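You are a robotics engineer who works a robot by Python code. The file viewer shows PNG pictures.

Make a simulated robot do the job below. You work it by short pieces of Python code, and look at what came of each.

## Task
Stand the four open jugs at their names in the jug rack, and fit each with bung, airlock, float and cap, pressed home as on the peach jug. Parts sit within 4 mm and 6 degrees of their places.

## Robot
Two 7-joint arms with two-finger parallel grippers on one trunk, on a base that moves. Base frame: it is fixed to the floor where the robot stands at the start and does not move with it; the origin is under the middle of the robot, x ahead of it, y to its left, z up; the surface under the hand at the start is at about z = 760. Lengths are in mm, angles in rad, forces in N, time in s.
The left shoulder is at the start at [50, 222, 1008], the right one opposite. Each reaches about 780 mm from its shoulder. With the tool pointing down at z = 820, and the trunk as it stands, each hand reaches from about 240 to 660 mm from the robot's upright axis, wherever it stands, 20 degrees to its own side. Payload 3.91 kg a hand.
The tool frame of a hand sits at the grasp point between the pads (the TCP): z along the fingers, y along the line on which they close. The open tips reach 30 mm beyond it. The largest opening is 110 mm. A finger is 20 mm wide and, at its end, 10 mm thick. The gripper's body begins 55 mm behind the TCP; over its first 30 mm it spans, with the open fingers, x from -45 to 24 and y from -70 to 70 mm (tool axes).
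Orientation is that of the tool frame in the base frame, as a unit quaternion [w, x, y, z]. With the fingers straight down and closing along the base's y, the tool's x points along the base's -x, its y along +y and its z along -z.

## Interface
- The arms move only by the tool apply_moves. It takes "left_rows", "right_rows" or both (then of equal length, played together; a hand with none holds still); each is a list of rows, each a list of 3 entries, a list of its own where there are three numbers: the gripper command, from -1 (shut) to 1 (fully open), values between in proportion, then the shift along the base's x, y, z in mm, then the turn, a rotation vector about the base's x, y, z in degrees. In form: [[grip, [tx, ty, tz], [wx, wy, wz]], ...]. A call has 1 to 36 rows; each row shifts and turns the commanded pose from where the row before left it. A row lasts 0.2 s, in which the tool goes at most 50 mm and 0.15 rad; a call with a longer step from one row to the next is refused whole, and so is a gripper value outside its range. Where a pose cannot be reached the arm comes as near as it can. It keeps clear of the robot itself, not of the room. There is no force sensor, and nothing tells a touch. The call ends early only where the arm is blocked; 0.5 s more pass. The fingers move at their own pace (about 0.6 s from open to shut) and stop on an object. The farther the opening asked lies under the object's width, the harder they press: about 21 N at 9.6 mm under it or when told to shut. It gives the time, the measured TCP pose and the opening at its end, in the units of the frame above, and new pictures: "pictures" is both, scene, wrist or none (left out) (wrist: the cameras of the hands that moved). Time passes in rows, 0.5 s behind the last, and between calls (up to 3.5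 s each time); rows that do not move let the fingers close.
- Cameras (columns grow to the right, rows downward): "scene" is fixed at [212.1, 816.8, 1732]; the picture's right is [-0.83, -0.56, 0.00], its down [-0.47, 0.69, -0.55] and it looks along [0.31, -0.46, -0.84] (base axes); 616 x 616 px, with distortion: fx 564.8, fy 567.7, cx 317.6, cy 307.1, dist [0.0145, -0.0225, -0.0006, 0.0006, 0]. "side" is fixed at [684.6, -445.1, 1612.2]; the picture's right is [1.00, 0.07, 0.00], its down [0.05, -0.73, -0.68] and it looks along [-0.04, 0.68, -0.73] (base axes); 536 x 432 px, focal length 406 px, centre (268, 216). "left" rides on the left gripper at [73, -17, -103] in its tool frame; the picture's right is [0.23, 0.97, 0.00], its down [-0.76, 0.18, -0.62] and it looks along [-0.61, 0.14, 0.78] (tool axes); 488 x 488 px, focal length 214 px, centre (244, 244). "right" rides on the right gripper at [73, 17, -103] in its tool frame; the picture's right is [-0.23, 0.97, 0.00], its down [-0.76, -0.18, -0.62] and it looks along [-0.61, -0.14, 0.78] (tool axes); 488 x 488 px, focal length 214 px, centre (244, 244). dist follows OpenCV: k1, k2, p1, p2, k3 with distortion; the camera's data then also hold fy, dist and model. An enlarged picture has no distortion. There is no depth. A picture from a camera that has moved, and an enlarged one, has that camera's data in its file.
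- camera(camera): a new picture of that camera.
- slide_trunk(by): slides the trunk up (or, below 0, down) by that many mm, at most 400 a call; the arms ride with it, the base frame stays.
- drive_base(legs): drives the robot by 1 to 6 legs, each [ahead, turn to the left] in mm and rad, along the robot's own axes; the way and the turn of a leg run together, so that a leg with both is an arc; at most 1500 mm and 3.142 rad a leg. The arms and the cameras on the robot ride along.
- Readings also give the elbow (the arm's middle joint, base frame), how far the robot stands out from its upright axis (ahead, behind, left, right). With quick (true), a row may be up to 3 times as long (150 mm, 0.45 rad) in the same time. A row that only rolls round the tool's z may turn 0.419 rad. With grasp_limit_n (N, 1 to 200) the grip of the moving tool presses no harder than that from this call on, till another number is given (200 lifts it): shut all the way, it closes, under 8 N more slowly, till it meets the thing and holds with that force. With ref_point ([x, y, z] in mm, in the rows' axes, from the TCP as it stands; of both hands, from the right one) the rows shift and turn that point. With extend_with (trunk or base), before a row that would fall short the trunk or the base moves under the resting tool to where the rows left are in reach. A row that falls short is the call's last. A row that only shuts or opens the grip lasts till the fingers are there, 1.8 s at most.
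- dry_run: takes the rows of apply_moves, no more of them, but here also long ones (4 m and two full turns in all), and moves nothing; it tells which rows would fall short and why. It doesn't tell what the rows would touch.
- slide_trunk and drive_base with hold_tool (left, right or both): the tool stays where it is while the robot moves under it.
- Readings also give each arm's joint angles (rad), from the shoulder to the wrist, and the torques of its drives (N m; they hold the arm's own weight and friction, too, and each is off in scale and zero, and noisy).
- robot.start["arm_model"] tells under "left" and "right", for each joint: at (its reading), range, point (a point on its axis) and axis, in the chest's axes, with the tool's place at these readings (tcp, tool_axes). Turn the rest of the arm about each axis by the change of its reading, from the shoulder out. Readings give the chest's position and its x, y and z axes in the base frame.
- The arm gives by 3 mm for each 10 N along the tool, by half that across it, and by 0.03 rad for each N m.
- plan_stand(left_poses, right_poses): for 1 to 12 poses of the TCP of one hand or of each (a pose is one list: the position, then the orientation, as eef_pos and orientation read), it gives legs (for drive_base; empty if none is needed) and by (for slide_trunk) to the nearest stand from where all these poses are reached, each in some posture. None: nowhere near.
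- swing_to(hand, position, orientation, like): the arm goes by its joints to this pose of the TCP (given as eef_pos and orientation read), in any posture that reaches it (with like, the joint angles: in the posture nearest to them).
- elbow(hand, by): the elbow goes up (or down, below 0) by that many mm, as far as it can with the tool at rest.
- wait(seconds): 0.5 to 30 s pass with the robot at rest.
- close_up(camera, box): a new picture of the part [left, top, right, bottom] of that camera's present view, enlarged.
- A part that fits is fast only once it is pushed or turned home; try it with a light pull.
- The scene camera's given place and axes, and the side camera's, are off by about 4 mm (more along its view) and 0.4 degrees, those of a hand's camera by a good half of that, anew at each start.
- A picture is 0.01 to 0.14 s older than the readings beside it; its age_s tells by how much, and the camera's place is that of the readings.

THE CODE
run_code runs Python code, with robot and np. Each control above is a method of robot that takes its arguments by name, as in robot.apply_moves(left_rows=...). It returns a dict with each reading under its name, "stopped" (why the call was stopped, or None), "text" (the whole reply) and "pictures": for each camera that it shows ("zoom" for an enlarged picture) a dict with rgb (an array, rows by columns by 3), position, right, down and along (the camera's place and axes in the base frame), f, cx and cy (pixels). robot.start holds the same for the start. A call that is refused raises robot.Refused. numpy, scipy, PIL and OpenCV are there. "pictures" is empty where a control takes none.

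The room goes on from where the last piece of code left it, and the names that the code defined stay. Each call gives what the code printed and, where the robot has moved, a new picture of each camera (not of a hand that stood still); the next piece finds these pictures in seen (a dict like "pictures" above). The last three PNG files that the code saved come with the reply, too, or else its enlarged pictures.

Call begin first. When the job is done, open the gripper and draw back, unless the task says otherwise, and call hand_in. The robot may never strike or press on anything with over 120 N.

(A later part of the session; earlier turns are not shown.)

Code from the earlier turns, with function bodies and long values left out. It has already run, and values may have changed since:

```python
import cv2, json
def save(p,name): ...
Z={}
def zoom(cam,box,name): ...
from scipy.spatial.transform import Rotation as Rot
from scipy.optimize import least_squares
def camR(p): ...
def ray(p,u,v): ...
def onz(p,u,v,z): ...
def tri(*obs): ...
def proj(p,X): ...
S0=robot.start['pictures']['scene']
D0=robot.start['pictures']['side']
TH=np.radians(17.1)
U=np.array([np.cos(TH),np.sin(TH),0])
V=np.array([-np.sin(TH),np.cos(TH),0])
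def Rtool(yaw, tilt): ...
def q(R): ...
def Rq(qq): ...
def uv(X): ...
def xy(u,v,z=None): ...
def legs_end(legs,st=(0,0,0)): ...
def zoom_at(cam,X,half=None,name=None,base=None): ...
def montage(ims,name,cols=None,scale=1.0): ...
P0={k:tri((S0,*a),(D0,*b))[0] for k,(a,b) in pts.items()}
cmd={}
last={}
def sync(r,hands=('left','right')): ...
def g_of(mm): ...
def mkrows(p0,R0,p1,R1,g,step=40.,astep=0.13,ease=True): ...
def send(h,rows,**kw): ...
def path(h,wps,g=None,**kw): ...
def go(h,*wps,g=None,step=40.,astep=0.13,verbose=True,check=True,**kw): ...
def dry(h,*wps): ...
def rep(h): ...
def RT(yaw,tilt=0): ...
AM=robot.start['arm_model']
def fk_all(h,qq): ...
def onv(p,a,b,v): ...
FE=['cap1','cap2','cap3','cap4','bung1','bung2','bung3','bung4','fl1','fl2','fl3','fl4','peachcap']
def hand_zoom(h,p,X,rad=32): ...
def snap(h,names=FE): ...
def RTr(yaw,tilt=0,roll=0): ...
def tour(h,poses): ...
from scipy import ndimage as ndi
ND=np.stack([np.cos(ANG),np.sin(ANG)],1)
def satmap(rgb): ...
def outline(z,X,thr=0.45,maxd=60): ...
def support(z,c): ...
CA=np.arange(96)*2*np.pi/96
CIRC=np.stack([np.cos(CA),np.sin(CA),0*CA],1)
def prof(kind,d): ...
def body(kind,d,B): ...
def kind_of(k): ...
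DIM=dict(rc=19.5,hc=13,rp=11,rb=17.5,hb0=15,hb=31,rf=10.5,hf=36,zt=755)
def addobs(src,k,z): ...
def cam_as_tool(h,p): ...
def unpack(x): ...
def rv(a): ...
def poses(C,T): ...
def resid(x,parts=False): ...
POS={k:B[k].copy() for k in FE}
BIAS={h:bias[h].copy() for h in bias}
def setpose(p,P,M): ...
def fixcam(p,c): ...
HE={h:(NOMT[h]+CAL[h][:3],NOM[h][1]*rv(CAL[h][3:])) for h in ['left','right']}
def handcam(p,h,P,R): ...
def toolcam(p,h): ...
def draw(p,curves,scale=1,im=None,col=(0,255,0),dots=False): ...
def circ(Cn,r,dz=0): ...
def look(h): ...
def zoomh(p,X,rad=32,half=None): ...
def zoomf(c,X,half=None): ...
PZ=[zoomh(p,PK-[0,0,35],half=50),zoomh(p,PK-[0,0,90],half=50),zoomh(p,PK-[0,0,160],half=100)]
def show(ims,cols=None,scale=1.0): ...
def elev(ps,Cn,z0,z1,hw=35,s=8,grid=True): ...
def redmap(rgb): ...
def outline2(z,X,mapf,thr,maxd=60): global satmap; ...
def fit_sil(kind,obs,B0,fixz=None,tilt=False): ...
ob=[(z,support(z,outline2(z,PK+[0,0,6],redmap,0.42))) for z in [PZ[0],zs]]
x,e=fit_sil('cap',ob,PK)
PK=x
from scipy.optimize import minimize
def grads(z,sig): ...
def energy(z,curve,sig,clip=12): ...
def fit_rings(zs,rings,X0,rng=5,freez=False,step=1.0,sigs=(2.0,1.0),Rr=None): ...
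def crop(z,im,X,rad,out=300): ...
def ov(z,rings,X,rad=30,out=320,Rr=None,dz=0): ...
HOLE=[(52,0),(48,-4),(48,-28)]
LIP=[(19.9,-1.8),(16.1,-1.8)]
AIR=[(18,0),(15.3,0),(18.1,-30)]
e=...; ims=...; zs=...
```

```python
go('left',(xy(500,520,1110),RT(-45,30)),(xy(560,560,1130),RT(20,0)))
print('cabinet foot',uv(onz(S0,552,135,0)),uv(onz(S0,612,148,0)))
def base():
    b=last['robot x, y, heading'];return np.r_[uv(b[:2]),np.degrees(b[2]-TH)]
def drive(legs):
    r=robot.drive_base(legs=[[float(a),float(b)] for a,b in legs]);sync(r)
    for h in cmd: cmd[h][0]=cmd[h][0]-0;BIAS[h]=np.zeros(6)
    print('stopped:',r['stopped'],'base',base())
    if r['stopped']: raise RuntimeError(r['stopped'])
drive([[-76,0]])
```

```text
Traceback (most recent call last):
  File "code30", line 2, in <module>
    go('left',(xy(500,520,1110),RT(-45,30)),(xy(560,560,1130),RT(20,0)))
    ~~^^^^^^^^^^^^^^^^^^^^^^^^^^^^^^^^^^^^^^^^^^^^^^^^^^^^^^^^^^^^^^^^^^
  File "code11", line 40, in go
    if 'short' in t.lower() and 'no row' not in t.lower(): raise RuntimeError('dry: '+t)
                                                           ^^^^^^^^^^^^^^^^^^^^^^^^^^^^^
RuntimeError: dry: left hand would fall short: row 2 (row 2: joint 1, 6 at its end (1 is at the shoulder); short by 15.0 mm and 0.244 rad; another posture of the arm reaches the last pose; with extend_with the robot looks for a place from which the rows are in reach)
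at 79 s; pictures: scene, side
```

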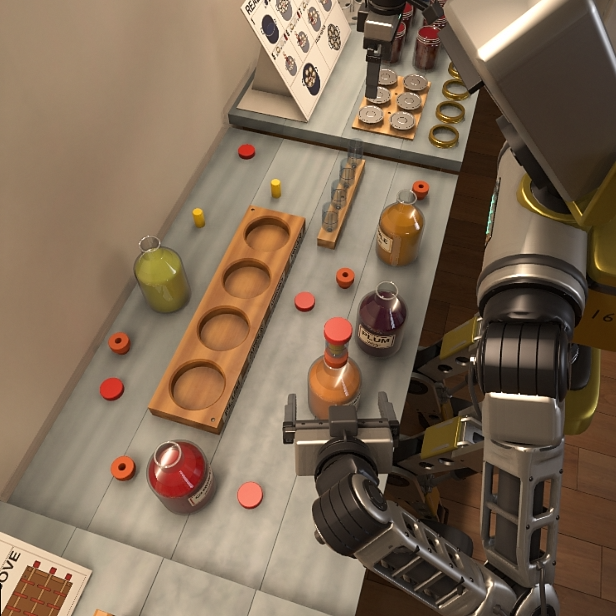

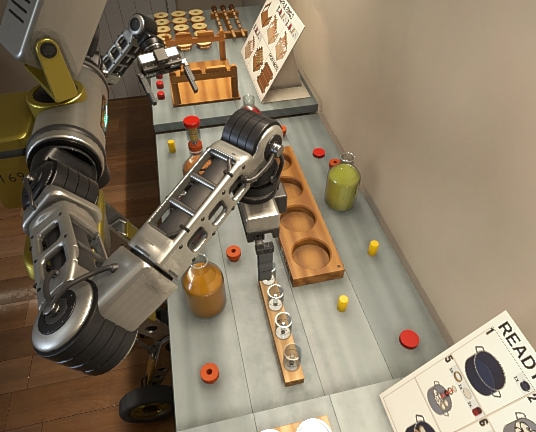

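```python
def base():
    b=last['robot x, y, heading'];return np.r_[uv(b[:2]),np.degrees(b[2]-TH)]
def drive(legs):
    r=robot.drive_base(legs=[[float(a),float(b)] for a,b in legs]);sync(r)
    for h in cmd: BIAS[h]=np.zeros(6)
    print('stopped:',r['stopped'],'base',base())
    if r['stopped']: raise RuntimeError(r['stopped'])
def elbow(h,by):
    r=robot.elbow(hand=h,by=by);last.update(r);print('elbow',h,uv(r[h+'_elbow']),r[h+'_joint angles'],r['stopped'],np.array(r[h+'_eef_pos'])-cmd[h][0])
go('left',(xy(530,540,1080),RT(-45,35)))
elbow('left',250)
go('left',(xy(520,640,1120),RT(40,0)))
print('cabinet foot',uv(onz(S0,552,135,0)),uv(onz(S0,612,148,0)))
drive([[-76,0]])
```

```text
left cmd [ 530.  540. 1080.] err [-2.43  0.57  0.5 ] rot [-0.23, -0.1, 0.04] open 109.9 elbow [ 238.13  621.35 1040.9 ] chestz 1155.0 q [-0.56, 1.06, 1.26, 2.15, 1.88, -1.8, -0.49]
elbow left [ 194.29  625.1  1105.6 ] [-1.107, 1.096, 1.588, 2.15, 2.002, -1.546, -0.588] None [-2.09 -0.57  0.6 ]
Traceback (most recent call last):
  File "code31", line 13, in <module>
    go('left',(xy(520,640,1120),RT(40,0)))
    ~~^^^^^^^^^^^^^^^^^^^^^^^^^^^^^^^^^^^^
  File "code11", line 40, in go
    if 'short' in t.lower() and 'no row' not in t.lower(): raise RuntimeError('dry: '+t)
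                                                           ^^^^^^^^^^^^^^^^^^^^^^^^^^^^^
RuntimeError: dry: left hand would fall short: row 1 (row 1: joint 1, 6 at its end (1 is at the shoulder); short by 23.0 mm and 0.314 rad; another posture of the arm reaches the last pose; with extend_with the robot looks for a place from which the rows are in reach)
at 82 s; pictures: scene, left, side
```

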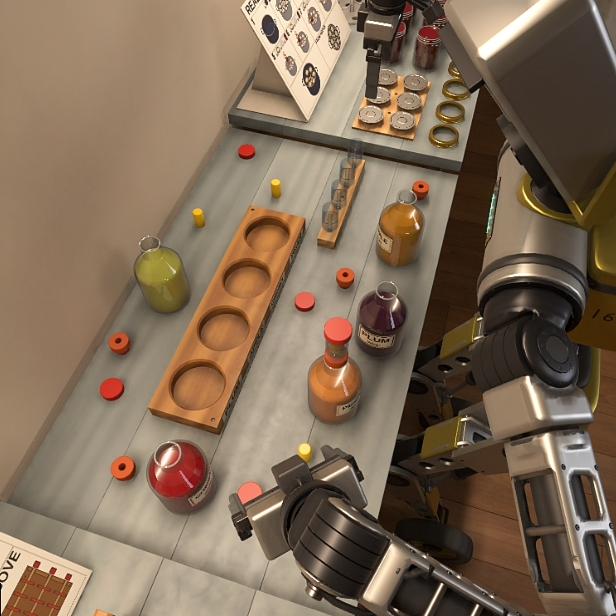

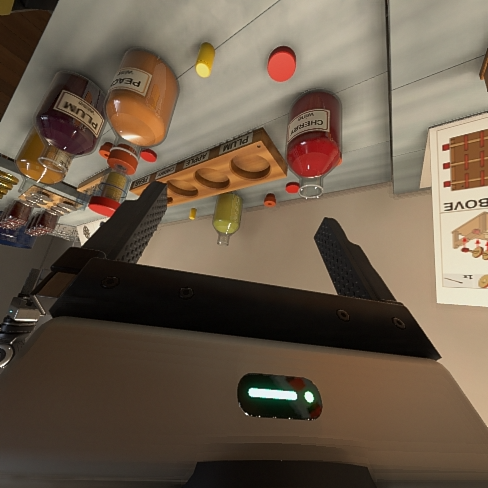

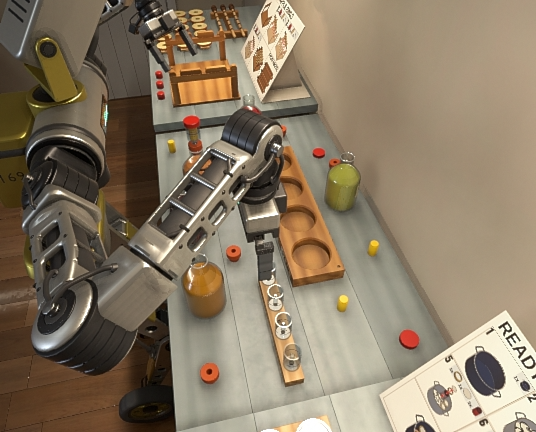

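```python
def chest():
    return np.array(last['chest position'],float),np.array(last['chest axes'],float).T
def fkw(h,qq,ch=None):
    c,M=ch or chest();t,R,P=fk_all(h,qq);return c+M@t,M@R,P@M.T+c
def ik(h,P,R,like,ch=None,w=1.0):
    lo,hi=np.array(AM[h]['range']).T;like=np.clip(like,lo+0.06,hi-0.06);Rm=R.as_matrix()
    def f(x):
        t,M,_=fkw(h,x,ch);return np.r_[t-P,Rot.from_matrix(M@Rm.T).as_rotvec()*200,(x-like)*w]
    s=least_squares(f,like,bounds=(lo+0.05,hi-0.05));return s.x,np.linalg.norm(s.fun[:6])
def swing(h,P,R,like,do=True):
    qq,e=ik(h,P,R,like);q0=np.array(last[h+'_joint angles'])
    print('ik',qq,round(e,2))
    for a in np.linspace(0,1,6):
        t,M,J=fkw(h,q0+(qq-q0)*a);print('   tcp',uv(t).round(),'elbow',uv(J[3]).round())
    if do:
        r=robot.swing_to(hand=h,position=[float(x) for x in P],orientation=q(R),like=[float(x) for x in qq]);last.update(r)
        print(r['stopped'],uv(r[h+'_eef_pos']),r[h+'_joint angles'])
        if r['stopped']: sync(r,[h]);raise RuntimeError(r['stopped'])
        cmd[h]=[np.array(P,float),R]
print('cabinet foot',uv(onz(S0,552,135,0)),uv(onz(S0,612,148,0)))
drive([[-76,0]])
swing('left',xy(450,620,1120),RT(40,0),[-0.1,2.0,0.4,1.8,1.9,-1.7,0.6])
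```

```text
cabinet foot [   18.3  -1571.18     0.  ] [ -244.65 -1560.03     0.  ]
stopped: None base [176.8  129.85   0.15]
ik [ 0.52  2.16 -0.44  1.86  2.1  -1.56  0.7 ] 0.01
   tcp [ 451.  539. 1081.] elbow [ 118.  625. 1103.]
   tcp [ 493.  489. 1070.] elbow [ 188.  644. 1108.]
   tcp [ 514.  465. 1068.] elbow [ 237.  650. 1149.]
   tcp [ 520.  482. 1074.] elbow [ 250.  645. 1208.]
   tcp [ 504.  540. 1092.] elbow [ 223.  629. 1266.]
   tcp [ 450.  620. 1120.] elbow [ 162.  604. 1302.]
None [ 449.37  621.02 1120.6 ] [0.541, 2.145, -0.45, 1.862, 2.087, -1.578, 0.71]
at 88 s; pictures: scene, right, left, side
```

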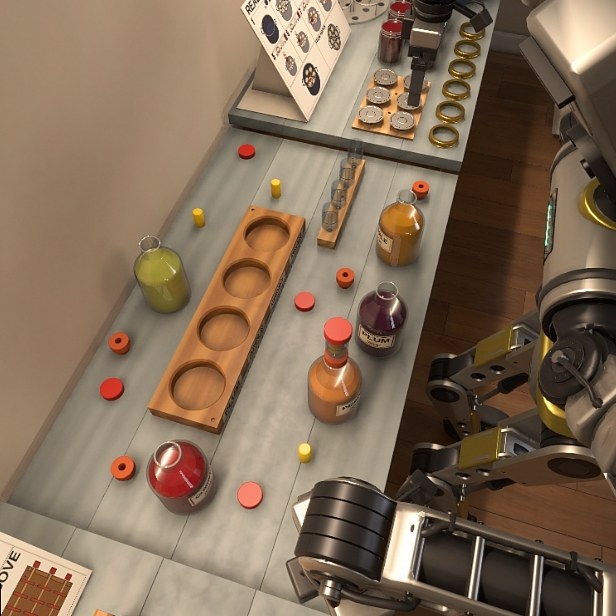

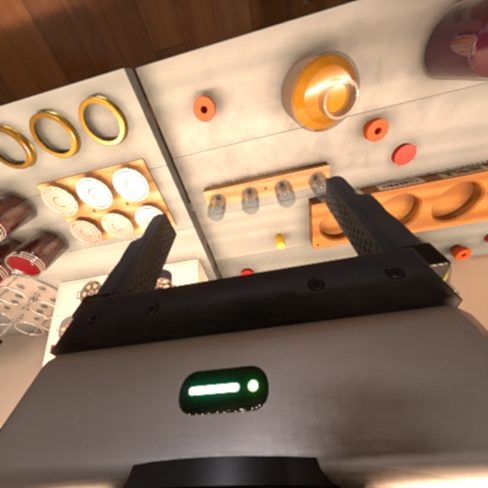

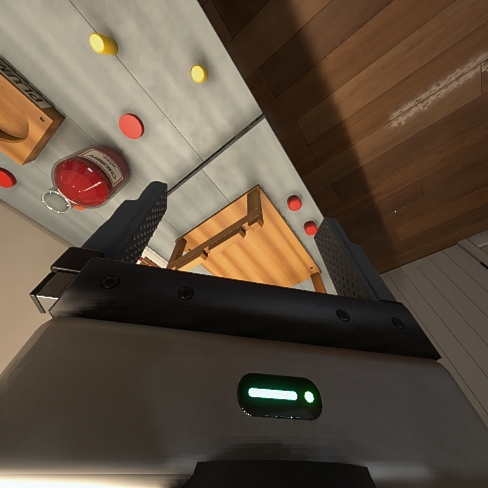

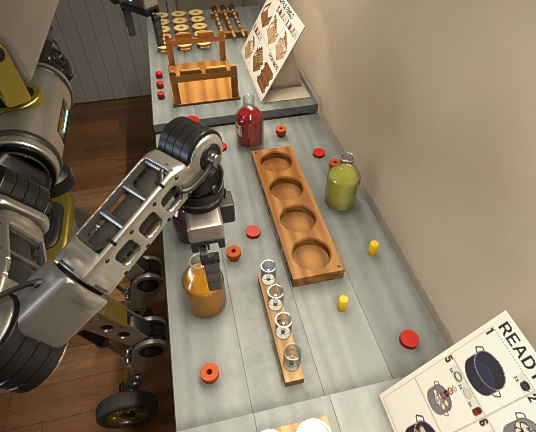

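```python
drive([[0,-np.pi/2]])
print(uv(cmd['left'][0]),uv(cmd['right'][0]))
```

```text
stopped: None base [175.89 127.94 -90.09]
[ 668.66 -143.87 1119.6 ] [-171.95 -215.78 1118.8 ]
at 92 s; pictures: scene, right, left, side
```

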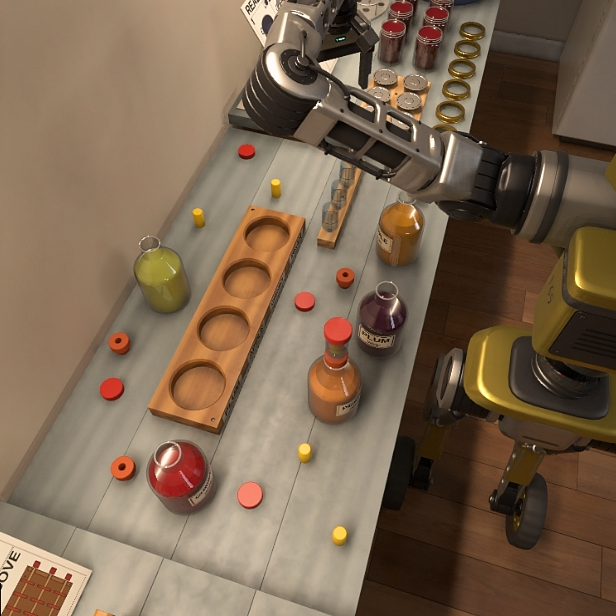

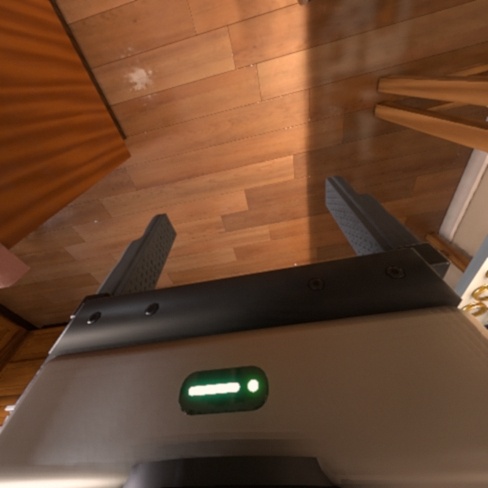

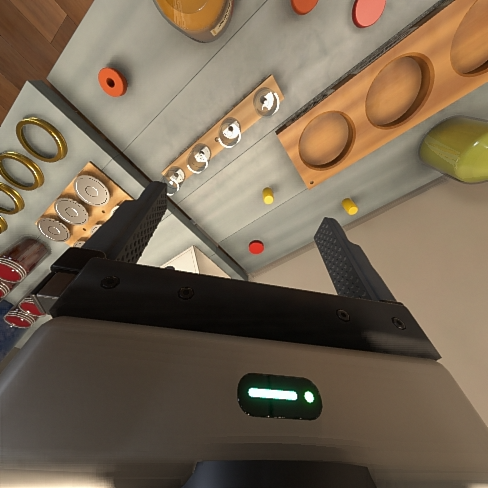

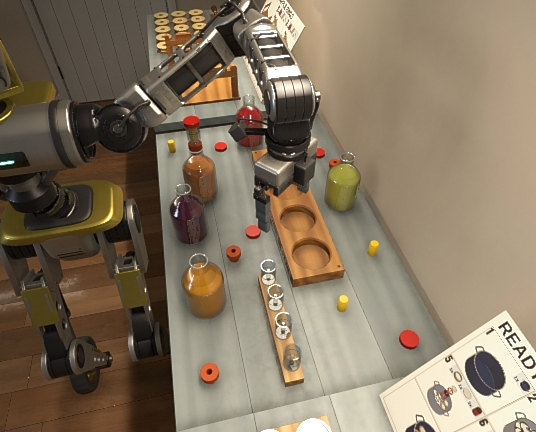

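```python
p=look('right')
for px in [(130,155),(55,0),(0,247),(15,265)]: print(px,uv(onz(p,*px,760)),uv(onz(p,*px,0)))
print('legs',uv(onz(p,378,85,0)),uv(onz(p,378,112,0)))
print(uv(last['right_elbow']))
show([p],scale=1.6)
```

```text
(130, 155) [-411.01 -219.71  760.  ] [-830.48 -347.23    0.  ]
(55, 0) [-398.64   -3.04  760.  ] [-797.72  226.41    0.  ]
(0, 247) [-890.95 -358.11  760.  ] [-2101.15  -713.66     0.  ]
(15, 265) [-910.84 -424.13  760.  ] [-2153.81  -888.46     0.  ]
legs [ 445.27 -325.72    0.  ] [ 462.19 -438.99    0.  ]
[-327.92    5.36 1206.4 ]
at 92 s; pictures: v8.png
```

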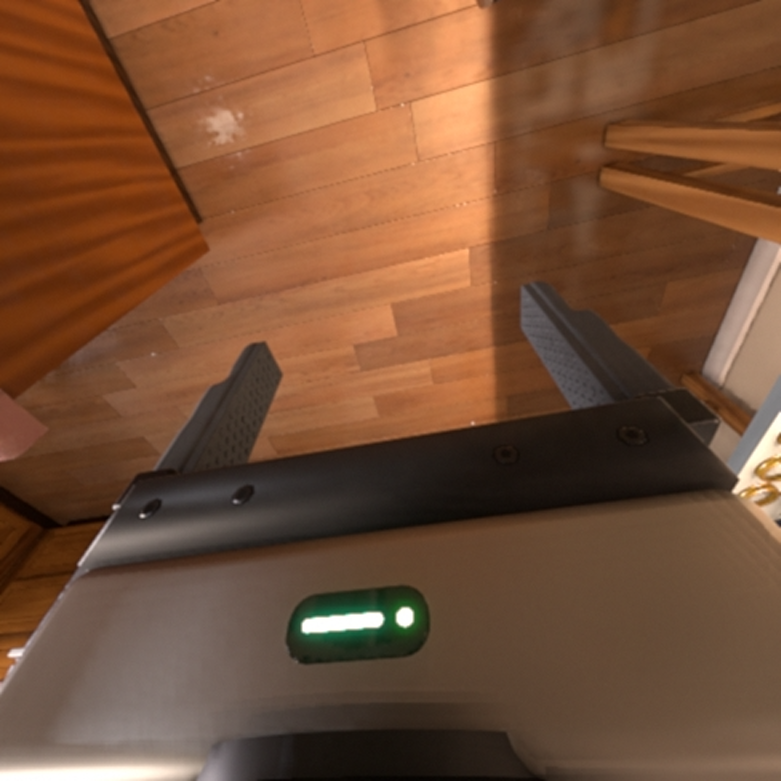

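```python
S1=fixcam(S0,'scene');D1=fixcam(D0,'side')
print('poster',uv(onz(S1,305,121,795)),uv(onz(S1,237,108,795)),uv(tri((S1,240,5),(D1,508,313))[0]),tri((S1,240,5),(D1,508,313))[1],uv(tri((S1,305,121),(D1,380,396))[0]))
print('neigh',uv(tri((S1,462,161),(D1,178,421))[0]),'back edge',uv(onz(S1,228,126,756.5)),uv(onz(S1,10,498,756.5)))
def boxpts(x,y,z,s=8):
    g=[np.linspace(a,b,max(2,int(np.ceil((b-a)/s))+1)) for a,b in (x,y,z)]
    P=np.stack(np.meshgrid(*g,indexing='ij'),-1)
    m=np.ones(P.shape[:3],bool);m[1:-1,1:-1,1:-1]=False
    return P[m]
def handpts(h,w):
    cy=-18 if h=='left' else 18
    F=[]
    for s in(1,-1):
        F+=[boxpts((-10,10),(w/2,w/2+10),(15,30),5)*[1,s,1],boxpts((-13,13),(w/2,w/2+19),(-55,15))*[1,s,1]]
    Bd=[boxpts((-45,24),(-74,74),(-85,-55)),boxpts((-70,45),(-70,70),(-150,-85),10),boxpts((24,108),(cy-25,cy+25),(-140,-83)),boxpts((-60,60),(-60,60),(-250,-150),15)]
    return np.concatenate(F),np.concatenate(Bd)
ZT=756.5
OB={}   # name -> (kind, base point)
for k in FE[:-1]: OB[k]=[kind_of(k),np.r_[POS[k][:2],ZT]]
for k in ['cherry','pear','apple','plum']: OB[k]=['jug',np.r_[POS[k+'_m'][:2],ZT]]
OB['peach']=['full',np.r_[xy(536.5,286.2),ZT]]
for k in ['air1','air2','air3','air4']: OB[k]=['air',np.r_[POS[k][:2],782.7]]
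CYL={'cap':[(21,0,13)],'bung':[(19,0,32)],'fl':[(11.5,0,40)],'air':[(18,0,70)],'jug':[(47,0,115),(40,0,127),(31,0,138),(20,0,171)]}
CYL['full']=CYL['jug']+[(21,0,263)]
BOX={'rack':((715,842),(-102,408),(700,793)),'holder':((634,668),(-335,-60),(700,783)),'wall':((1015,1300),(-2000,2000),(0,2000)),'tabR':((400,1015),(-1500,-380),(700,800)),'tabL':((400,1015),(628,1600),(700,800)),
     'posterR':((780,1015),(-900,-410),(790,1100)),'posterL':((780,1015),(670,1200),(790,1100)),'table':((403,1015),(-380,628),(715,ZT))}
def sdf(P,skip=()):
    out={}
    for k,(kind,Bp) in OB.items():
        if k in skip: continue
        r=np.hypot(P[:,0]-Bp[0],P[:,1]-Bp[1]);z=P[:,2]-Bp[2];dd=1e9
        for R_,a,b in CYL[kind]:
            dr=r-R_;dz=np.maximum(a-z,z-b);dd=min(dd,(np.hypot(np.maximum(dr,0),np.maximum(dz,0))+np.minimum(np.maximum(dr,dz),0)).min())
        out[k]=dd
    Q=np.stack([P@U,P@V,P[:,2]],1)
    for k,b in BOX.items():
        if k in skip: continue
        b=np.array(b,float);e=np.maximum(b[:,0]-Q,Q-b[:,1]);out[k]=(np.linalg.norm(np.maximum(e,0),axis=1)+np.minimum(e.max(1),0)).min()
    return out
def clear(h,P,R,w,skip=(),n=3,held=None):
    F,Bd=handpts(h,w)
    if held is not None: F=np.r_[F,held]
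    a=sdf(R.apply(F)+P,skip);b=sdf(R.apply(Bd)+P,[s for s in skip if s!='table'])
    for k in b: a[k]=min(a.get(k,1e9),b[k])
    return [(k,round(float(v))) for k,v in sorted(a.items(),key=lambda t:t[1])[:n]]
def gpose(Bp,yaw,tilt,tip):
    """TCP so that the middle of the tips' edge is on the part's axis, 'tip' above the part's base"""
    R=RT(yaw,tilt);P=np.array(Bp,float)+[0,0,tip]-R.apply([0,0,30]);
    P-=R.apply([0,0,-5])*[1,1,0]
    return P,R
for k,yw,t,tip in [('cap4',-10,15,4.5),('fl3',0,15,18),('fl4',-10,0,18),('bung2',0,22,17),('cap2',0,20,5.5)]:
    print(k,clear('left',*gpose(OB[k][1],yw,t,tip),70,skip=[k,'table']))
for u,v in [(570,-200),(570,-290),(560,-340),(480,-200),(670,10),(660,190),(600,130),(670,400),(560,570),(470,420),(640,580)]:
    print((u,v),[(yw,clear('left',*gpose(xy(u,v,ZT),yw,15,5),65,skip=['table'],n=1)[0]) for yw in [-90,-45,0,45]])
```

```text
poster [ 808.17 -412.14  795.  ] [ 991.31 -409.81  795.  ] [ 949.61 -409.47 1065.15] [2.1, 2.1] [ 802.59 -404.45  800.38]
neigh [ 410.84 -363.54  809.43] back edge [1010.01 -380.87  756.5 ] [1010.73  612.17  756.5 ]
cap4 [('tabR', 29), ('posterR', 37), ('wall', 39)]
fl3 [('wall', 31), ('rack', 63), ('pear', 83)]
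fl4 [('rack', 26), ('air3', 48), ('air2', 48)]
bung2 [('cap2', 18), ('pear', 20), ('wall', 29)]
cap2 [('bung2', 16), ('rack', 38), ('wall', 48)]
(570, -200) [(-90, ('apple', -19)), (-45, ('apple', -28)), (0, ('apple', -11)), (45, ('air3', 2))]
(570, -290) [(-90, ('air3', -4)), (-45, ('air3', 7)), (0, ('tabR', 38)), (45, ('air4', 8))]
(560, -340) [(-90, ('air4', -2)), (-45, ('tabR', -3)), (0, ('tabR', -12)), (45, ('tabR', -10))]
(480, -200) [(-90, ('apple', -28)), (-45, ('apple', -27)), (0, ('apple', -17)), (45, ('apple', 11))]
(670, 10) [(-90, ('rack', -7)), (-45, ('rack', 2)), (0, ('air1', 10)), (45, ('air1', 1))]
(660, 190) [(-90, ('rack', 3)), (-45, ('peach', -24)), (0, ('plum', -8)), (45, ('rack', 12))]
(600, 130) [(-90, ('peach', -17)), (-45, ('plum', -23)), (0, ('plum', -35)), (45, ('plum', -23))]
(670, 400) [(-90, ('cherry', -9)), (-45, ('cherry', -1)), (0, ('cherry', 5)), (45, ('peach', -8))]
(560, 570) [(-90, ('tabL', 34)), (-45, ('tabL', 6)), (0, ('tabL', 6)), (45, ('tabL', 15))]
(470, 420) [(-90, ('fl2', 23)), (-45, ('fl1', 40)), (0, ('peach', 27)), (45, ('peach', 21))]
(640, 580) [(-90, ('cherry', 2)), (-45, ('tabL', -3)), (0, ('tabL', -4)), (45, ('cherry', -9))]
at 92 s; pictures: none, as the robot has not moved
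```

```python
import copy
OBnow=copy.deepcopy(OB);OBlater=copy.deepcopy(OB)
for k in ['plum','apple','cherry','pear']: OBlater[k]=['full',np.r_[POS[k+'hole'][:2],767]]
def best_yaw(h,Bp,tilt,tip,w,yaws,skip=()):
    return max(((clear(h,*gpose(Bp,yw,tilt,tip),w,skip=['table',*skip],n=1)[0][::-1],yw) for yw in yaws))
for nm,tilt,tip,w,us,vs in [('fl3',12,24,45,range(480,620,30),range(-310,-150,30)),('cap2',18,5,62,range(460,680,30),range(400,600,30))]:
    print(nm)
    for u in us:
        row=[]
        for v in vs:
            OB=OBnow;a=best_yaw('left',xy(u,v,ZT),tilt,tip,w,[-90,-60,-30,0,30]);OB=OBlater;b=best_yaw('left',xy(u,v,ZT),0,tip,w,[-30,0,30])
            row.append(f'{v}:{a[0][0]}@{a[1]}/{b[0][0]}')
        print(u,'  '.join(row))
OB=OBnow
```

```text
fl3
480 -310:8@-90/-8  -280:2@30/2  -250:0@-60/-8  -220:4@30/7  -190:-4@30/28  -160:-15@30/57
510 -310:13@-60/11  -280:5@0/6  -250:7@30/10  -220:3@0/20  -190:-11@-60/39  -160:-18@-90/58
540 -310:29@-30/28  -280:27@0/29  -250:32@30/25  -220:7@30/30  -190:-11@-30/44  -160:-15@-30/49
570 -310:28@0/22  -280:40@0/22  -250:38@0/22  -220:22@30/22  -190:-3@-30/22  -160:-16@0/22
600 -310:21@0/13  -280:21@0/13  -250:21@0/13  -220:21@0/13  -190:5@30/13  -160:0@0/13
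cap2
460 400:42@-30/16  430:38@-90/28  460:31@-90/6  490:17@-90/-1  520:19@-60/17  550:26@-90/-5  580:22@-90/-2
490 400:26@-30/1  430:34@-60/23  460:34@-60/27  490:15@-30/21  520:15@0/19  550:12@-90/20  580:22@-90/-2
520 400:9@-30/-7  430:30@-30/11  460:39@-60/32  490:33@-30/44  520:31@0/40  550:30@30/28  580:22@-90/-2
550 400:14@-60/-7  430:19@-90/0  460:13@-60/9  490:30@-30/29  520:42@0/46  550:33@-90/28  580:22@-90/-2
580 400:-1@-30/-1  430:6@-90/13  460:14@30/26  490:22@0/21  520:29@-30/28  550:30@-60/28  580:22@-90/-2
610 400:13@-30/14  430:2@-90/6  460:-1@30/0  490:7@0/7  520:9@-60/0  550:25@-60/9  580:22@-90/-2
640 400:19@-30/30  430:2@0/14  460:-6@30/2  490:7@0/7  520:2@30/3  550:9@-60/11  580:7@-90/-2
670 400:8@0/8  430:-2@30/23  460:-3@30/30  490:-3@30/23  520:-6@0/31  550:3@-30/28  580:5@-90/-2
at 92 s; pictures: none, as the robot has not moved
```

```python
drive([[180,0]])
def gripto(h,mm=None,limit=None,n=1):
    g=-1.0 if mm is None else g_of(mm)
    kw={} if limit is None else dict(grasp_limit_n=limit)
    r=send(h,[[g,[0,0,0],[0,0,0]]]*n,**kw);return r[h+'_opening']
P,R=gpose(OB['cap4'][1],-10,15,4.5)
go('left',(xy(760,-250,1050),R),g=g_of(66))
go('left',(P+[0,0,90]-20*U,R))
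p=look('left');z=zoomh(p,OB['cap4'][1]+[0,0,6])
def meas(z,kind,Bp,fixz=True,thr=0.45,mapf=None):
    c=outline2(z,Bp+[0,0,8],mapf or satmap,thr)
    x,e=fit_sil(kind,[(z,support(z,c))],np.array(Bp,float),fixz=Bp[2] if fixz else None);return x,e
for f in (True,False):
    x,e=meas(z,'cap',OB['cap4'][1],f);print(uv(x),e,uv(OB['cap4'][1]))
show([z])
```

```text
stopped: None base [179.99 -49.2  -89.46]
left cmd [ 760. -250. 1050.] err [ 0.37  0.91 -1.7 ] rot [0.09, 0.04, 0.08] open 66.4 elbow [ 621.48   21.09 1317.3 ] chestz 1156.9 q [0.7, 2.36, -1.0, 2.0, 1.81, -1.14, 1.23]
left cmd [ 899.21 -294.8   879.98] err [ 1.06 -0.16 -0.48] rot [-0.01, 0.15, -0.05] open 66.4 elbow [ 693.25  -80.61 1192.  ] chestz 1156.9 q [0.6, 1.77, -1.21, 1.25, 1.71, -0.91, 0.94]
[ 925.23 -296.93  756.5 ] 0.6350132069608903 [ 925.58 -295.92  756.5 ]
[ 924.74 -296.93  757.33] 0.3385476978542429 [ 925.58 -295.92  756.5 ]
at 97 s; pictures: scene, right, left, side, v9.png
```

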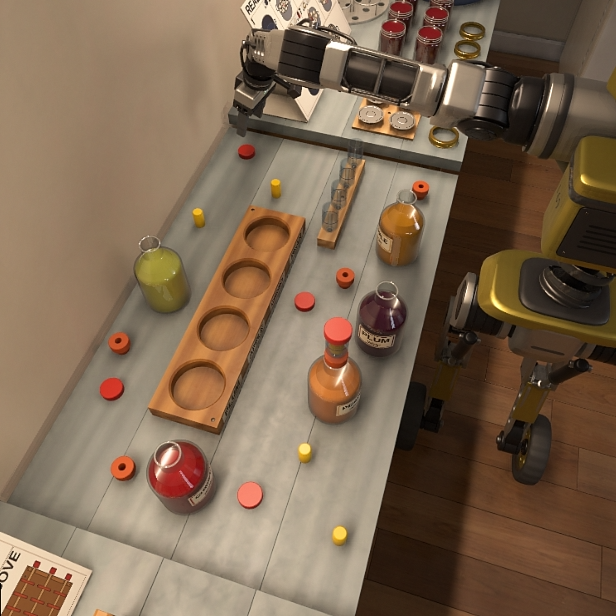

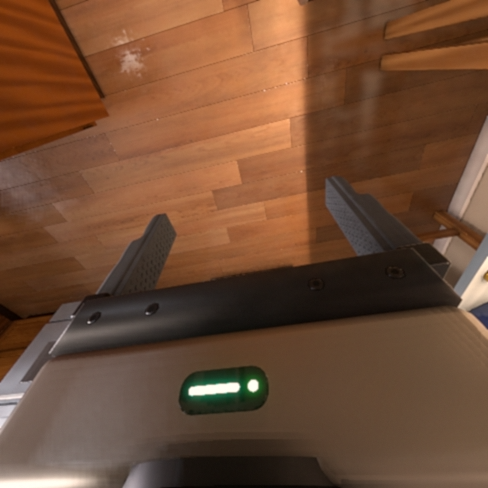

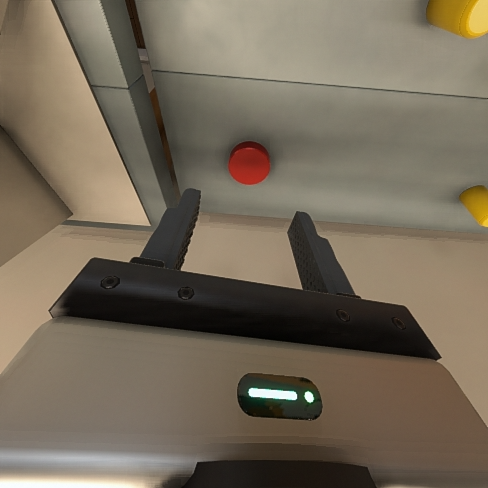

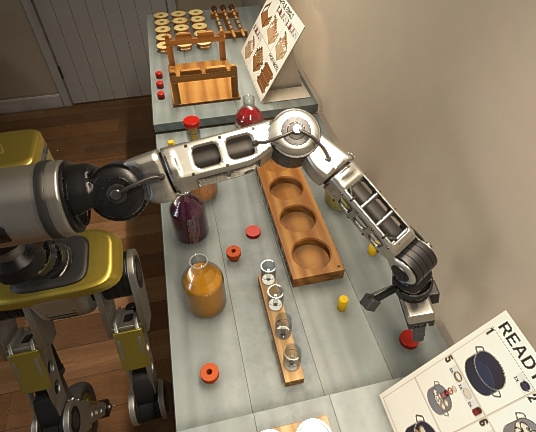

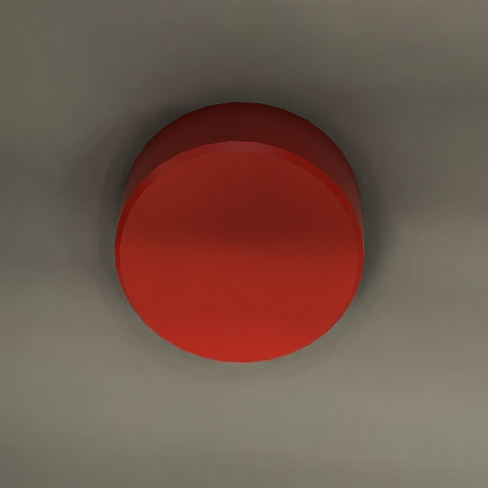

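```python
OB['cap4'][1]=np.r_[x[:2],ZT]
P,R=gpose(OB['cap4'][1],-10,15,5.0)
go('left',(P+[0,0,25],R),(P,R),step=20)
p=look('left');z=zoomh(p,OB['cap4'][1]+[0,0,6],rad=40);print('tcp',uv(p['tcp']))
print('open',gripto('left'))
go('left',(P+[0,0,40],R),step=20)
p=look('left');Bh=OB['cap4'][1]+[0,0,40];z2=zoomh(p,Bh+[0,0,6],rad=40)
show([z,z2,zoomf('side',Bh)])
```

```text
left cmd [ 918.36 -295.81  790.48] err [1.66 0.11 0.82] rot [-0.01, 0.04, -0.05] open 66.4 elbow [ 698.29 -119.3  1134.9 ] chestz 1156.9 q [0.54, 1.54, -1.29, 0.96, 1.8, -0.76, 0.82]
tcp [ 919.05 -295.59  791.74]
open 41.5
left cmd [ 918.36 -295.81  830.48] err [1.79 1.22 1.72] rot [-0.01, 0.04, -0.05] open 41.5 elbow [ 699.99 -103.92 1159.6 ] chestz 1156.9 q [0.56, 1.63, -1.25, 1.06, 1.77, -0.83, 0.84]
at 101 s; pictures: scene, left, side, v10.png
```

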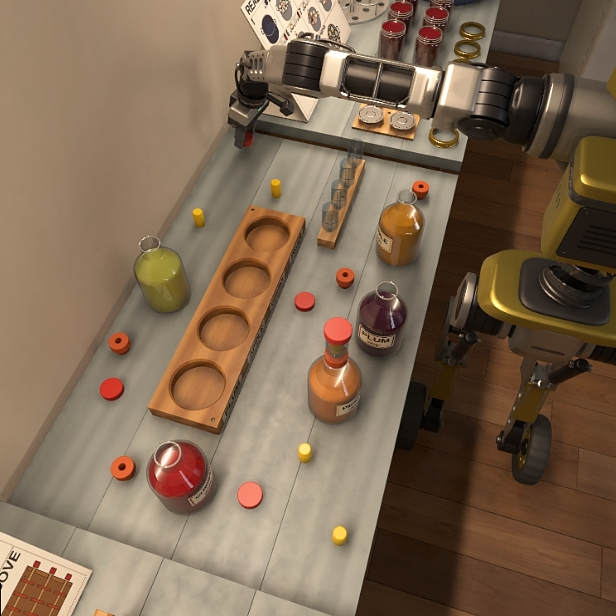

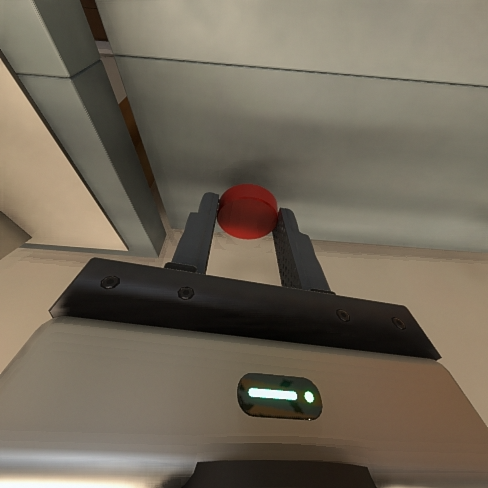

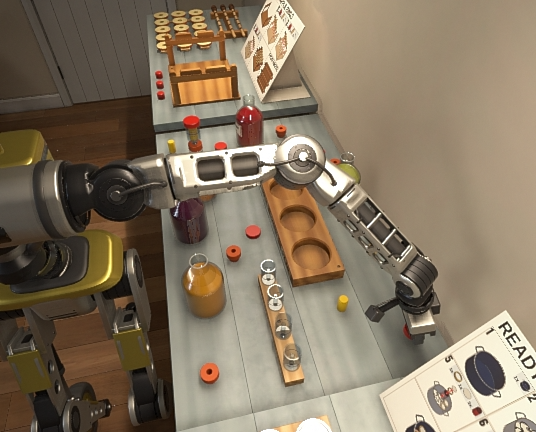

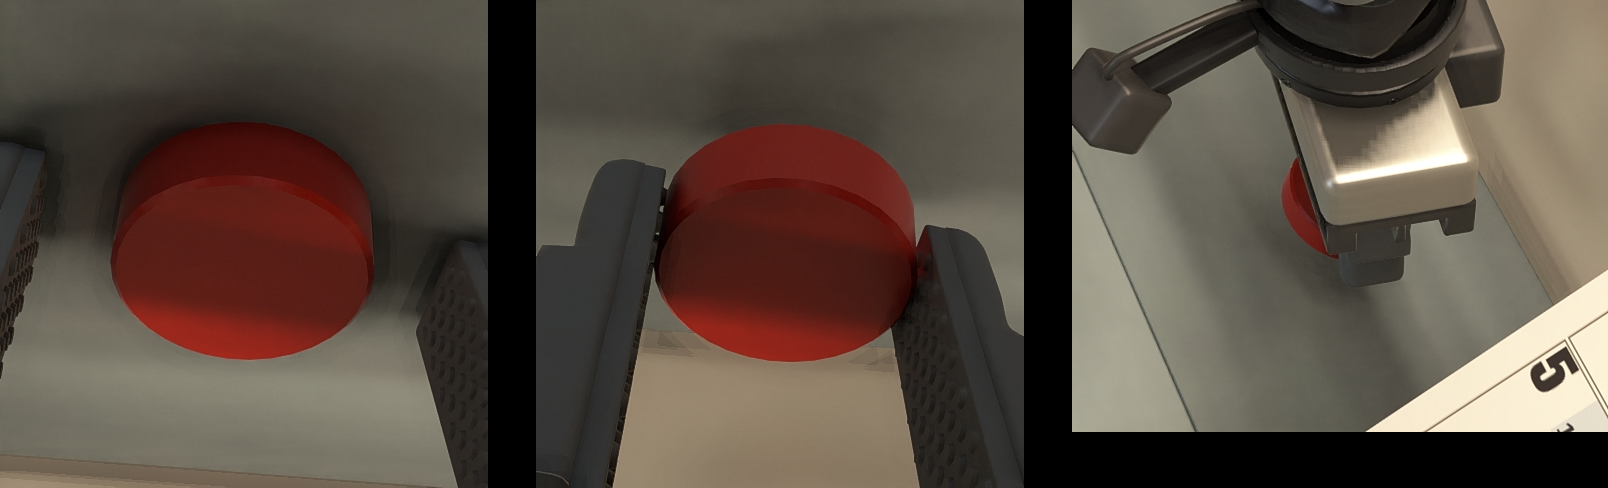

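```python
def in_tool(p,X): return p['R'].inv().apply(np.asarray(X)-p['tcp'])
c=outline2(z2,Bh+[0,0,6],redmap,0.42);x,e=fit_sil('cap',[(z2,support(z2,c))],Bh,tilt=True);print('held',in_tool(p,x[:3]),x[3:],e)
c=outline2(z,OB['cap4'][1]+[0,0,6],redmap,0.42);x,e=fit_sil('cap',[(z,support(z,c))],OB['cap4'][1]);print('before',in_tool(z,x[:3]),uv(x),e)
def pathclear(h,wps,w,skip=(),held=None):
    p0,R0=cmd[h];best={}
    for wp in wps:
        p1=np.asarray(wp[0],float);R1=wp[1];n=int(max(np.linalg.norm(p1-p0)/15,(R1*R0.inv()).magnitude()/0.12))+1
        for a in np.arange(1,n+1)/n:
            for k,dv in clear(h,p0+(p1-p0)*a,Rot.from_rotvec((R1*R0.inv()).as_rotvec()*a)*R0,w,skip=['table',*skip],held=held): best[k]=min(best.get(k,1e9),dv)
        p0,R0=p1,R1
    return sorted(best.items(),key=lambda t:t[1])[:3]
def sgo(h,*wps,w=None,skip=(),held=None,minc=8,**kw):
    c=pathclear(h,wps,w if w is not None else last[h+'_opening'],skip,held);print('clear',c)
    if c[0][1]<minc: raise RuntimeError('too close')
    return go(h,*wps,**kw)
def atz(P,z): return np.array([P[0],P[1],z],float)
Bn=xy(565,-295,ZT);P2,R2=gpose(Bn,0,15,5.3)
sgo('left',(atz(P,940)-40*U,R),(atz(P2,940),R2),(P2+[0,0,20],R2),w=66,skip=['cap4'])
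go('left',(P2,R2),step=10)
gripto('left',62)
go('left',(P2+[0,0,20],R2),(atz(P2,950),R2));OB['cap4'][1]=Bn
```

```text
held [ 2.38  0.56 34.96] [-0.33 -0.69] 3.2277309976976016
before [ 2.62 -0.13 35.27] [ 925.47 -296.87  756.99] 0.67035978569054
clear [('tabR', 33), ('posterR', 36), ('wall', 45)]
left cmd [ 558.53 -295.    810.78] err [1.06 0.65 0.22] rot [0.07, -0.1, 0.08] open 41.5 elbow [ 697.76 -119.66 1126.4 ] chestz 1156.9 q [0.28, 1.51, -0.96, 2.3, 0.86, -1.34, 2.52]
left cmd [ 558.53 -295.    790.78] err [0.62 0.26 0.92] rot [0.07, -0.1, 0.08] open 41.5 elbow [ 695.75 -122.81 1112.5 ] chestz 1156.9 q [0.26, 1.47, -0.98, 2.26, 0.82, -1.32, 2.52]
left cmd [ 558.53 -295.    950.  ] err [ 1.03  1.6  -0.5 ] rot [-0.03, 0.01, -0.17] open 62.8 elbow [ 689.49  -86.35 1208.3 ] chestz 1158.1 q [0.56, 1.79, -0.76, 2.5, 1.35, -1.49, 2.39]
at 109 s; pictures: scene, left, side
```

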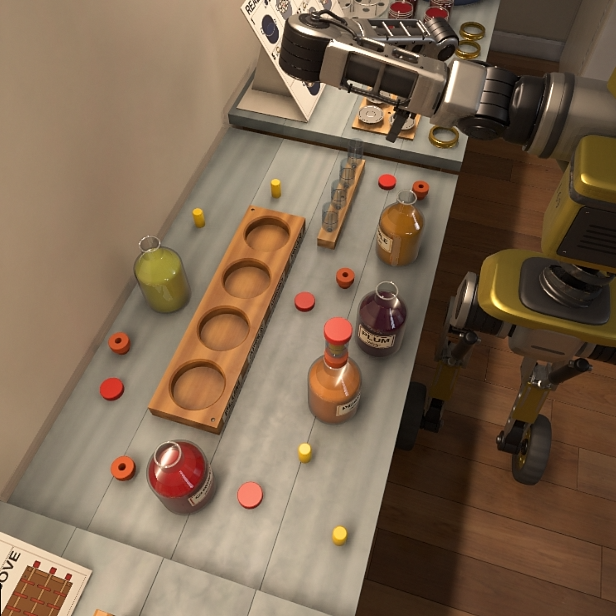

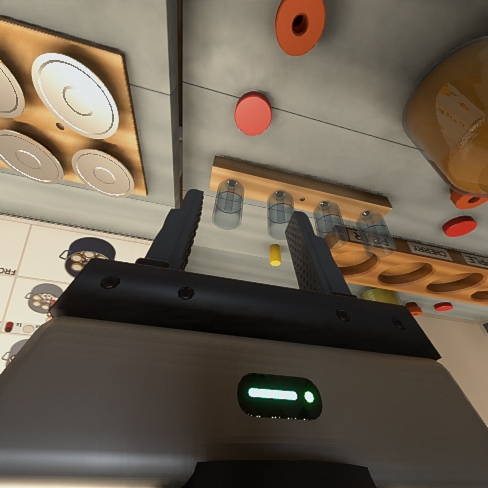

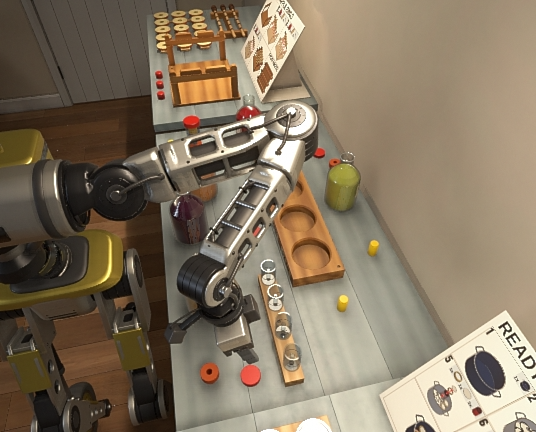

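```python
WID={'cap':42,'bung':38,'fl':23,'air':36,'jug':39}
def approach_measure(h,k,yaw,tilt,tip,w,hz,up=45):
    kind,Bp=OB[k];P,R=gpose(Bp,yaw,tilt,tip)
    p0,R0=cmd[h]
    sgo(h,(atz(p0,max(hz,p0[2])),R0),(atz(P,hz),R),(P+[0,0,up],R),g=g_of(w),w=w,skip=[k],verbose=False)
    p=look(h);z=zoomh(p,Bp+[0,0,12],rad=42)
    x,e=meas(z,kind,Bp,False);x2,e2=meas(z,kind,Bp,True)
    print(k,'free',uv(x),round(e,2),'fixed z',uv(x2),round(e2,2),'map',uv(Bp),'tcp-cmd',uv(p['tcp']-cmd[h][0]))
    if e>2.5 or np.linalg.norm(x2-Bp)>5: show([z]);raise RuntimeError('bad measure')
    OB[k][1]=np.r_[(x[:2]+x2[:2])/2,Bp[2]]
    return p['tcp']-cmd[h][0],x[2]-Bp[2],z
def relocate(h,k,yaw,tilt,tip,Bn,yaw2,hz=950,w=None,via=()):
    kind=OB[k][0];w=w or WID[kind]+20
    off,dz,z=approach_measure(h,k,yaw,tilt,tip,w,hz)
    P,R=gpose(OB[k][1],yaw,tilt,tip);P=P-off*0.7
    sgo(h,(P,R),step=15,w=w,skip=[k],verbose=False,minc=5)
    o=gripto(h);print('opening',o)
    if abs(o-WID[kind])>3.5: raise RuntimeError('grip')
    P2,R2=gpose(Bn,yaw2,tilt,tip+0.3);P2=P2-off*0.7
    go(h,(P+[0,0,25],R),step=15,verbose=False)
    sgo(h,(atz(P,hz),R),*via,(atz(P2,hz),R2),(P2+[0,0,15],R2),skip=[k],verbose=False)
    sgo(h,(P2,R2),step=8,w=w,skip=[k],minc=5)
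    gripto(h,w);go(h,(P2+[0,0,45],R2),step=25,verbose=False);OB[k][1]=np.array(Bn,float)
    p=look(h);z2=zoomh(p,Bn+[0,0,12],rad=42)
    try:
        x,e=meas(z2,kind,Bn,True);print('placed',uv(x),round(e,2))
        if e<2.5: OB[k][1]=x
    except Exception as ex: print(ex)
    return z,z2
a=relocate('left','fl4',-20,0,22,xy(735,-170,ZT),-20)
b=relocate('left','fl3',0,12,26,xy(735,-245,ZT),-10)
go('left',(atz(cmd['left'][0],1000),None))
show([*a,*b],scale=0.7)
```

```text
clear [('rack', 57), ('air4', 66), ('air3', 66)]
fl4 free [ 808.21 -184.14  755.58] 0.44 fixed z [ 807.8  -184.09  756.5 ] 0.68 map [ 808.59 -183.05  756.5 ] tcp-cmd [0.87 0.6  1.13]
clear [('rack', 40), ('air2', 48), ('air3', 56)]
opening 21.9
clear [('air3', 31), ('rack', 39), ('air2', 47)]
clear [('air3', 21), ('rack', 26), ('air2', 38)]
left cmd [ 734.39 -170.42  808.01] err [1.3  0.27 1.09] rot [0.34, -0.01, -0.19] open 21.9 elbow [ 675.55  -17.41 1235.  ] chestz 1156.5 q [0.78, 2.03, -1.78, 1.88, 1.68, -0.61, 0.98]
placed [ 735.5  -169.78  756.5 ] 0.44
clear [('wall', 24), ('fl4', 41), ('air3', 46)]
fl3 free [945.17 -47.09 756.79] 0.51 fixed z [945.34 -47.06 756.5 ] 0.54 map [945.25 -45.51 756.5 ] tcp-cmd [-0.64  1.25 -0.26]
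clear [('wall', 24), ('rack', 78), ('pear', 85)]
opening 21.3
clear [('wall', 24), ('air4', 29), ('fl4', 36)]
clear [('air4', 18), ('fl4', 23), ('air3', 23)]
left cmd [ 730.33 -244.97  812.33] err [0.19 2.55 0.57] rot [-0.07, -0.09, 0.16] open 21.2 elbow [ 683.92  -57.86 1224.1 ] chestz 1155.0 q [0.55, 1.92, -1.45, 1.97, 1.2, -0.67, 1.76]
placed [ 734.45 -242.71  756.5 ] 0.71
left cmd [ 730.33 -244.97 1000.  ] err [1.08 3.75 1.4 ] rot [-0.07, -0.09, 0.16] open 43.6 elbow [ 622.65   16.76 1309.3 ] chestz 1156.4 q [0.69, 2.34, -1.11, 2.12, 1.74, -1.03, 1.33]
at 136 s; pictures: scene, left, side, v11.png
```

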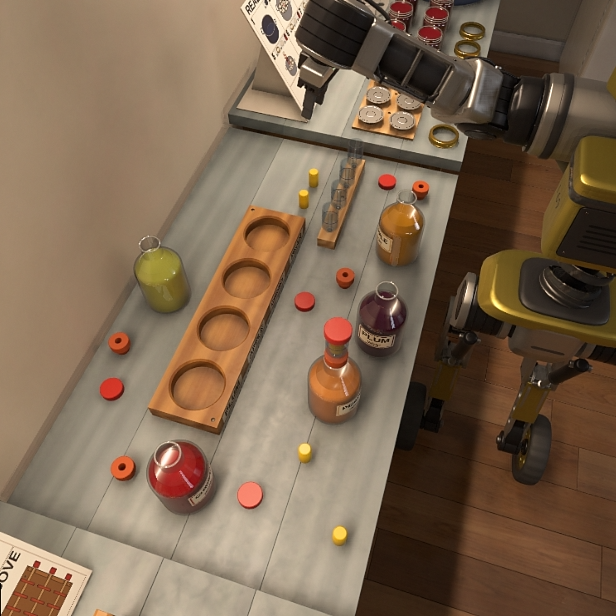

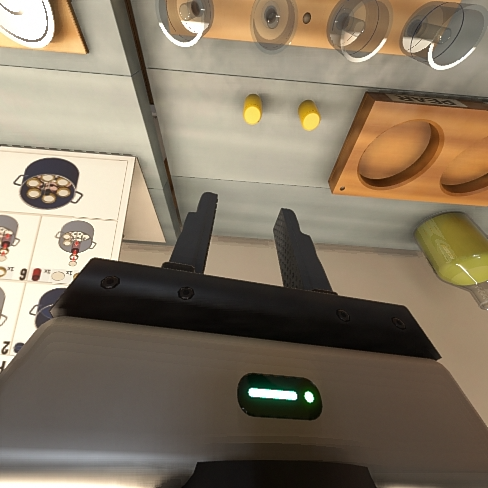

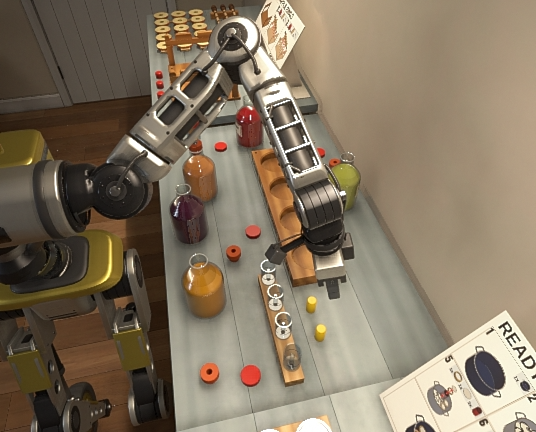

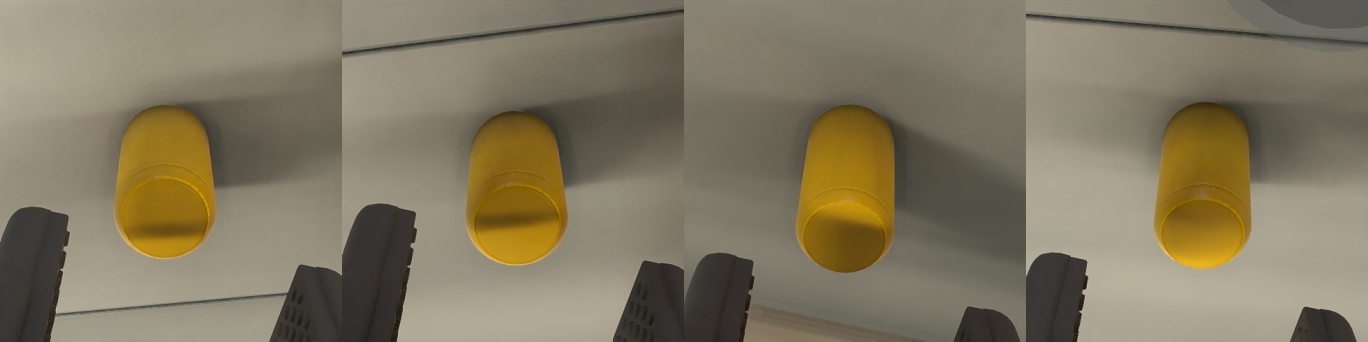

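```python
drive([[-200,0]])
def torus_curves(z,X,R_=18.1,t=1.75,Rr=None):
    c=CIRC*R_;T_=np.stack([-CIRC[:,1],CIRC[:,0],0*CA],1)
    if Rr is not None: c=Rr.apply(c);T_=Rr.apply(T_)
    c=c+X;n=np.cross(T_,c-z['position']);n/=np.linalg.norm(n,axis=1)[:,None]
    return [c+n*t,c-n*t]
def fit_gen(zs,curvef,X0,rng=3,freez=False,step=1.0,sigs=(2.5,1.2),zs0=(0,)):
    X0=np.array(X0,float)
    def E(X,sig): return np.mean([energy(z,c,sig) for z in zs for c in curvef(z,X)])
    g=np.arange(-rng,rng+1e-6,step)
    best=max(((E(X0+[a,b,c],sigs[0]),a,b,c) for a in g for b in g for c in zs0))
    X=X0+best[1:];n=3 if freez else 2
    for sig in sigs:
        f=lambda d:-E(X+np.r_[d,[0]*(3-n)],sig)
        s=minimize(f,np.zeros(n),method='Nelder-Mead',options=dict(initial_simplex=np.r_[np.zeros((1,n)),np.eye(n)*0.5],xatol=0.02,fatol=1e-4))
        X=X+np.r_[s.x,[0]*(3-n)]
    return X,-s.fun
def ovg(z,curves,X,rad=30,out=420): return crop(z,draw(z,curves,scale=2,dots=True),X,rad,out)
LIPH=169.0
k='pear';P,R=gpose(OB[k][1],0,8,147)
sgo('left',(xy(800,50,1030),R),(atz(P,1030),R),(P+[0,0,50],R),g=g_of(70),w=70,skip=[k])
p=look('left');M=OB[k][1]+[0,0,LIPH];z=zoomh(p,M)
X,e=fit_gen([z],torus_curves,M,freez=True);print(uv(X),e)
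X2,e=fit_gen([z],torus_curves,M,freez=False);print(uv(X2),e,uv(M))
zs=zoomf('side',M)
show([ovg(z,torus_curves(z,X),X),ovg(zs,torus_curves(zs,X),X)])
```

```text
stopped: None base [178.19 143.24 -89.75]
clear [('wall', 32), ('air1', 133), ('air2', 152)]
left cmd [925.43 158.03 983.21] err [-1.03  0.57 -1.21] rot [-0.05, -0.01, 0.08] open 70.3 elbow [ 638.41  258.09 1241.6 ] chestz 1155.2 q [1.08, 2.29, -1.63, 1.22, 1.98, -1.16, 0.44]
[929.13 156.76 924.33] 0.48983551703489947
[928.44 156.71 925.5 ] 0.4296476476592894 [928.91 158.03 925.5 ]
at 142 s; pictures: scene, right, left, side, v12.png
```

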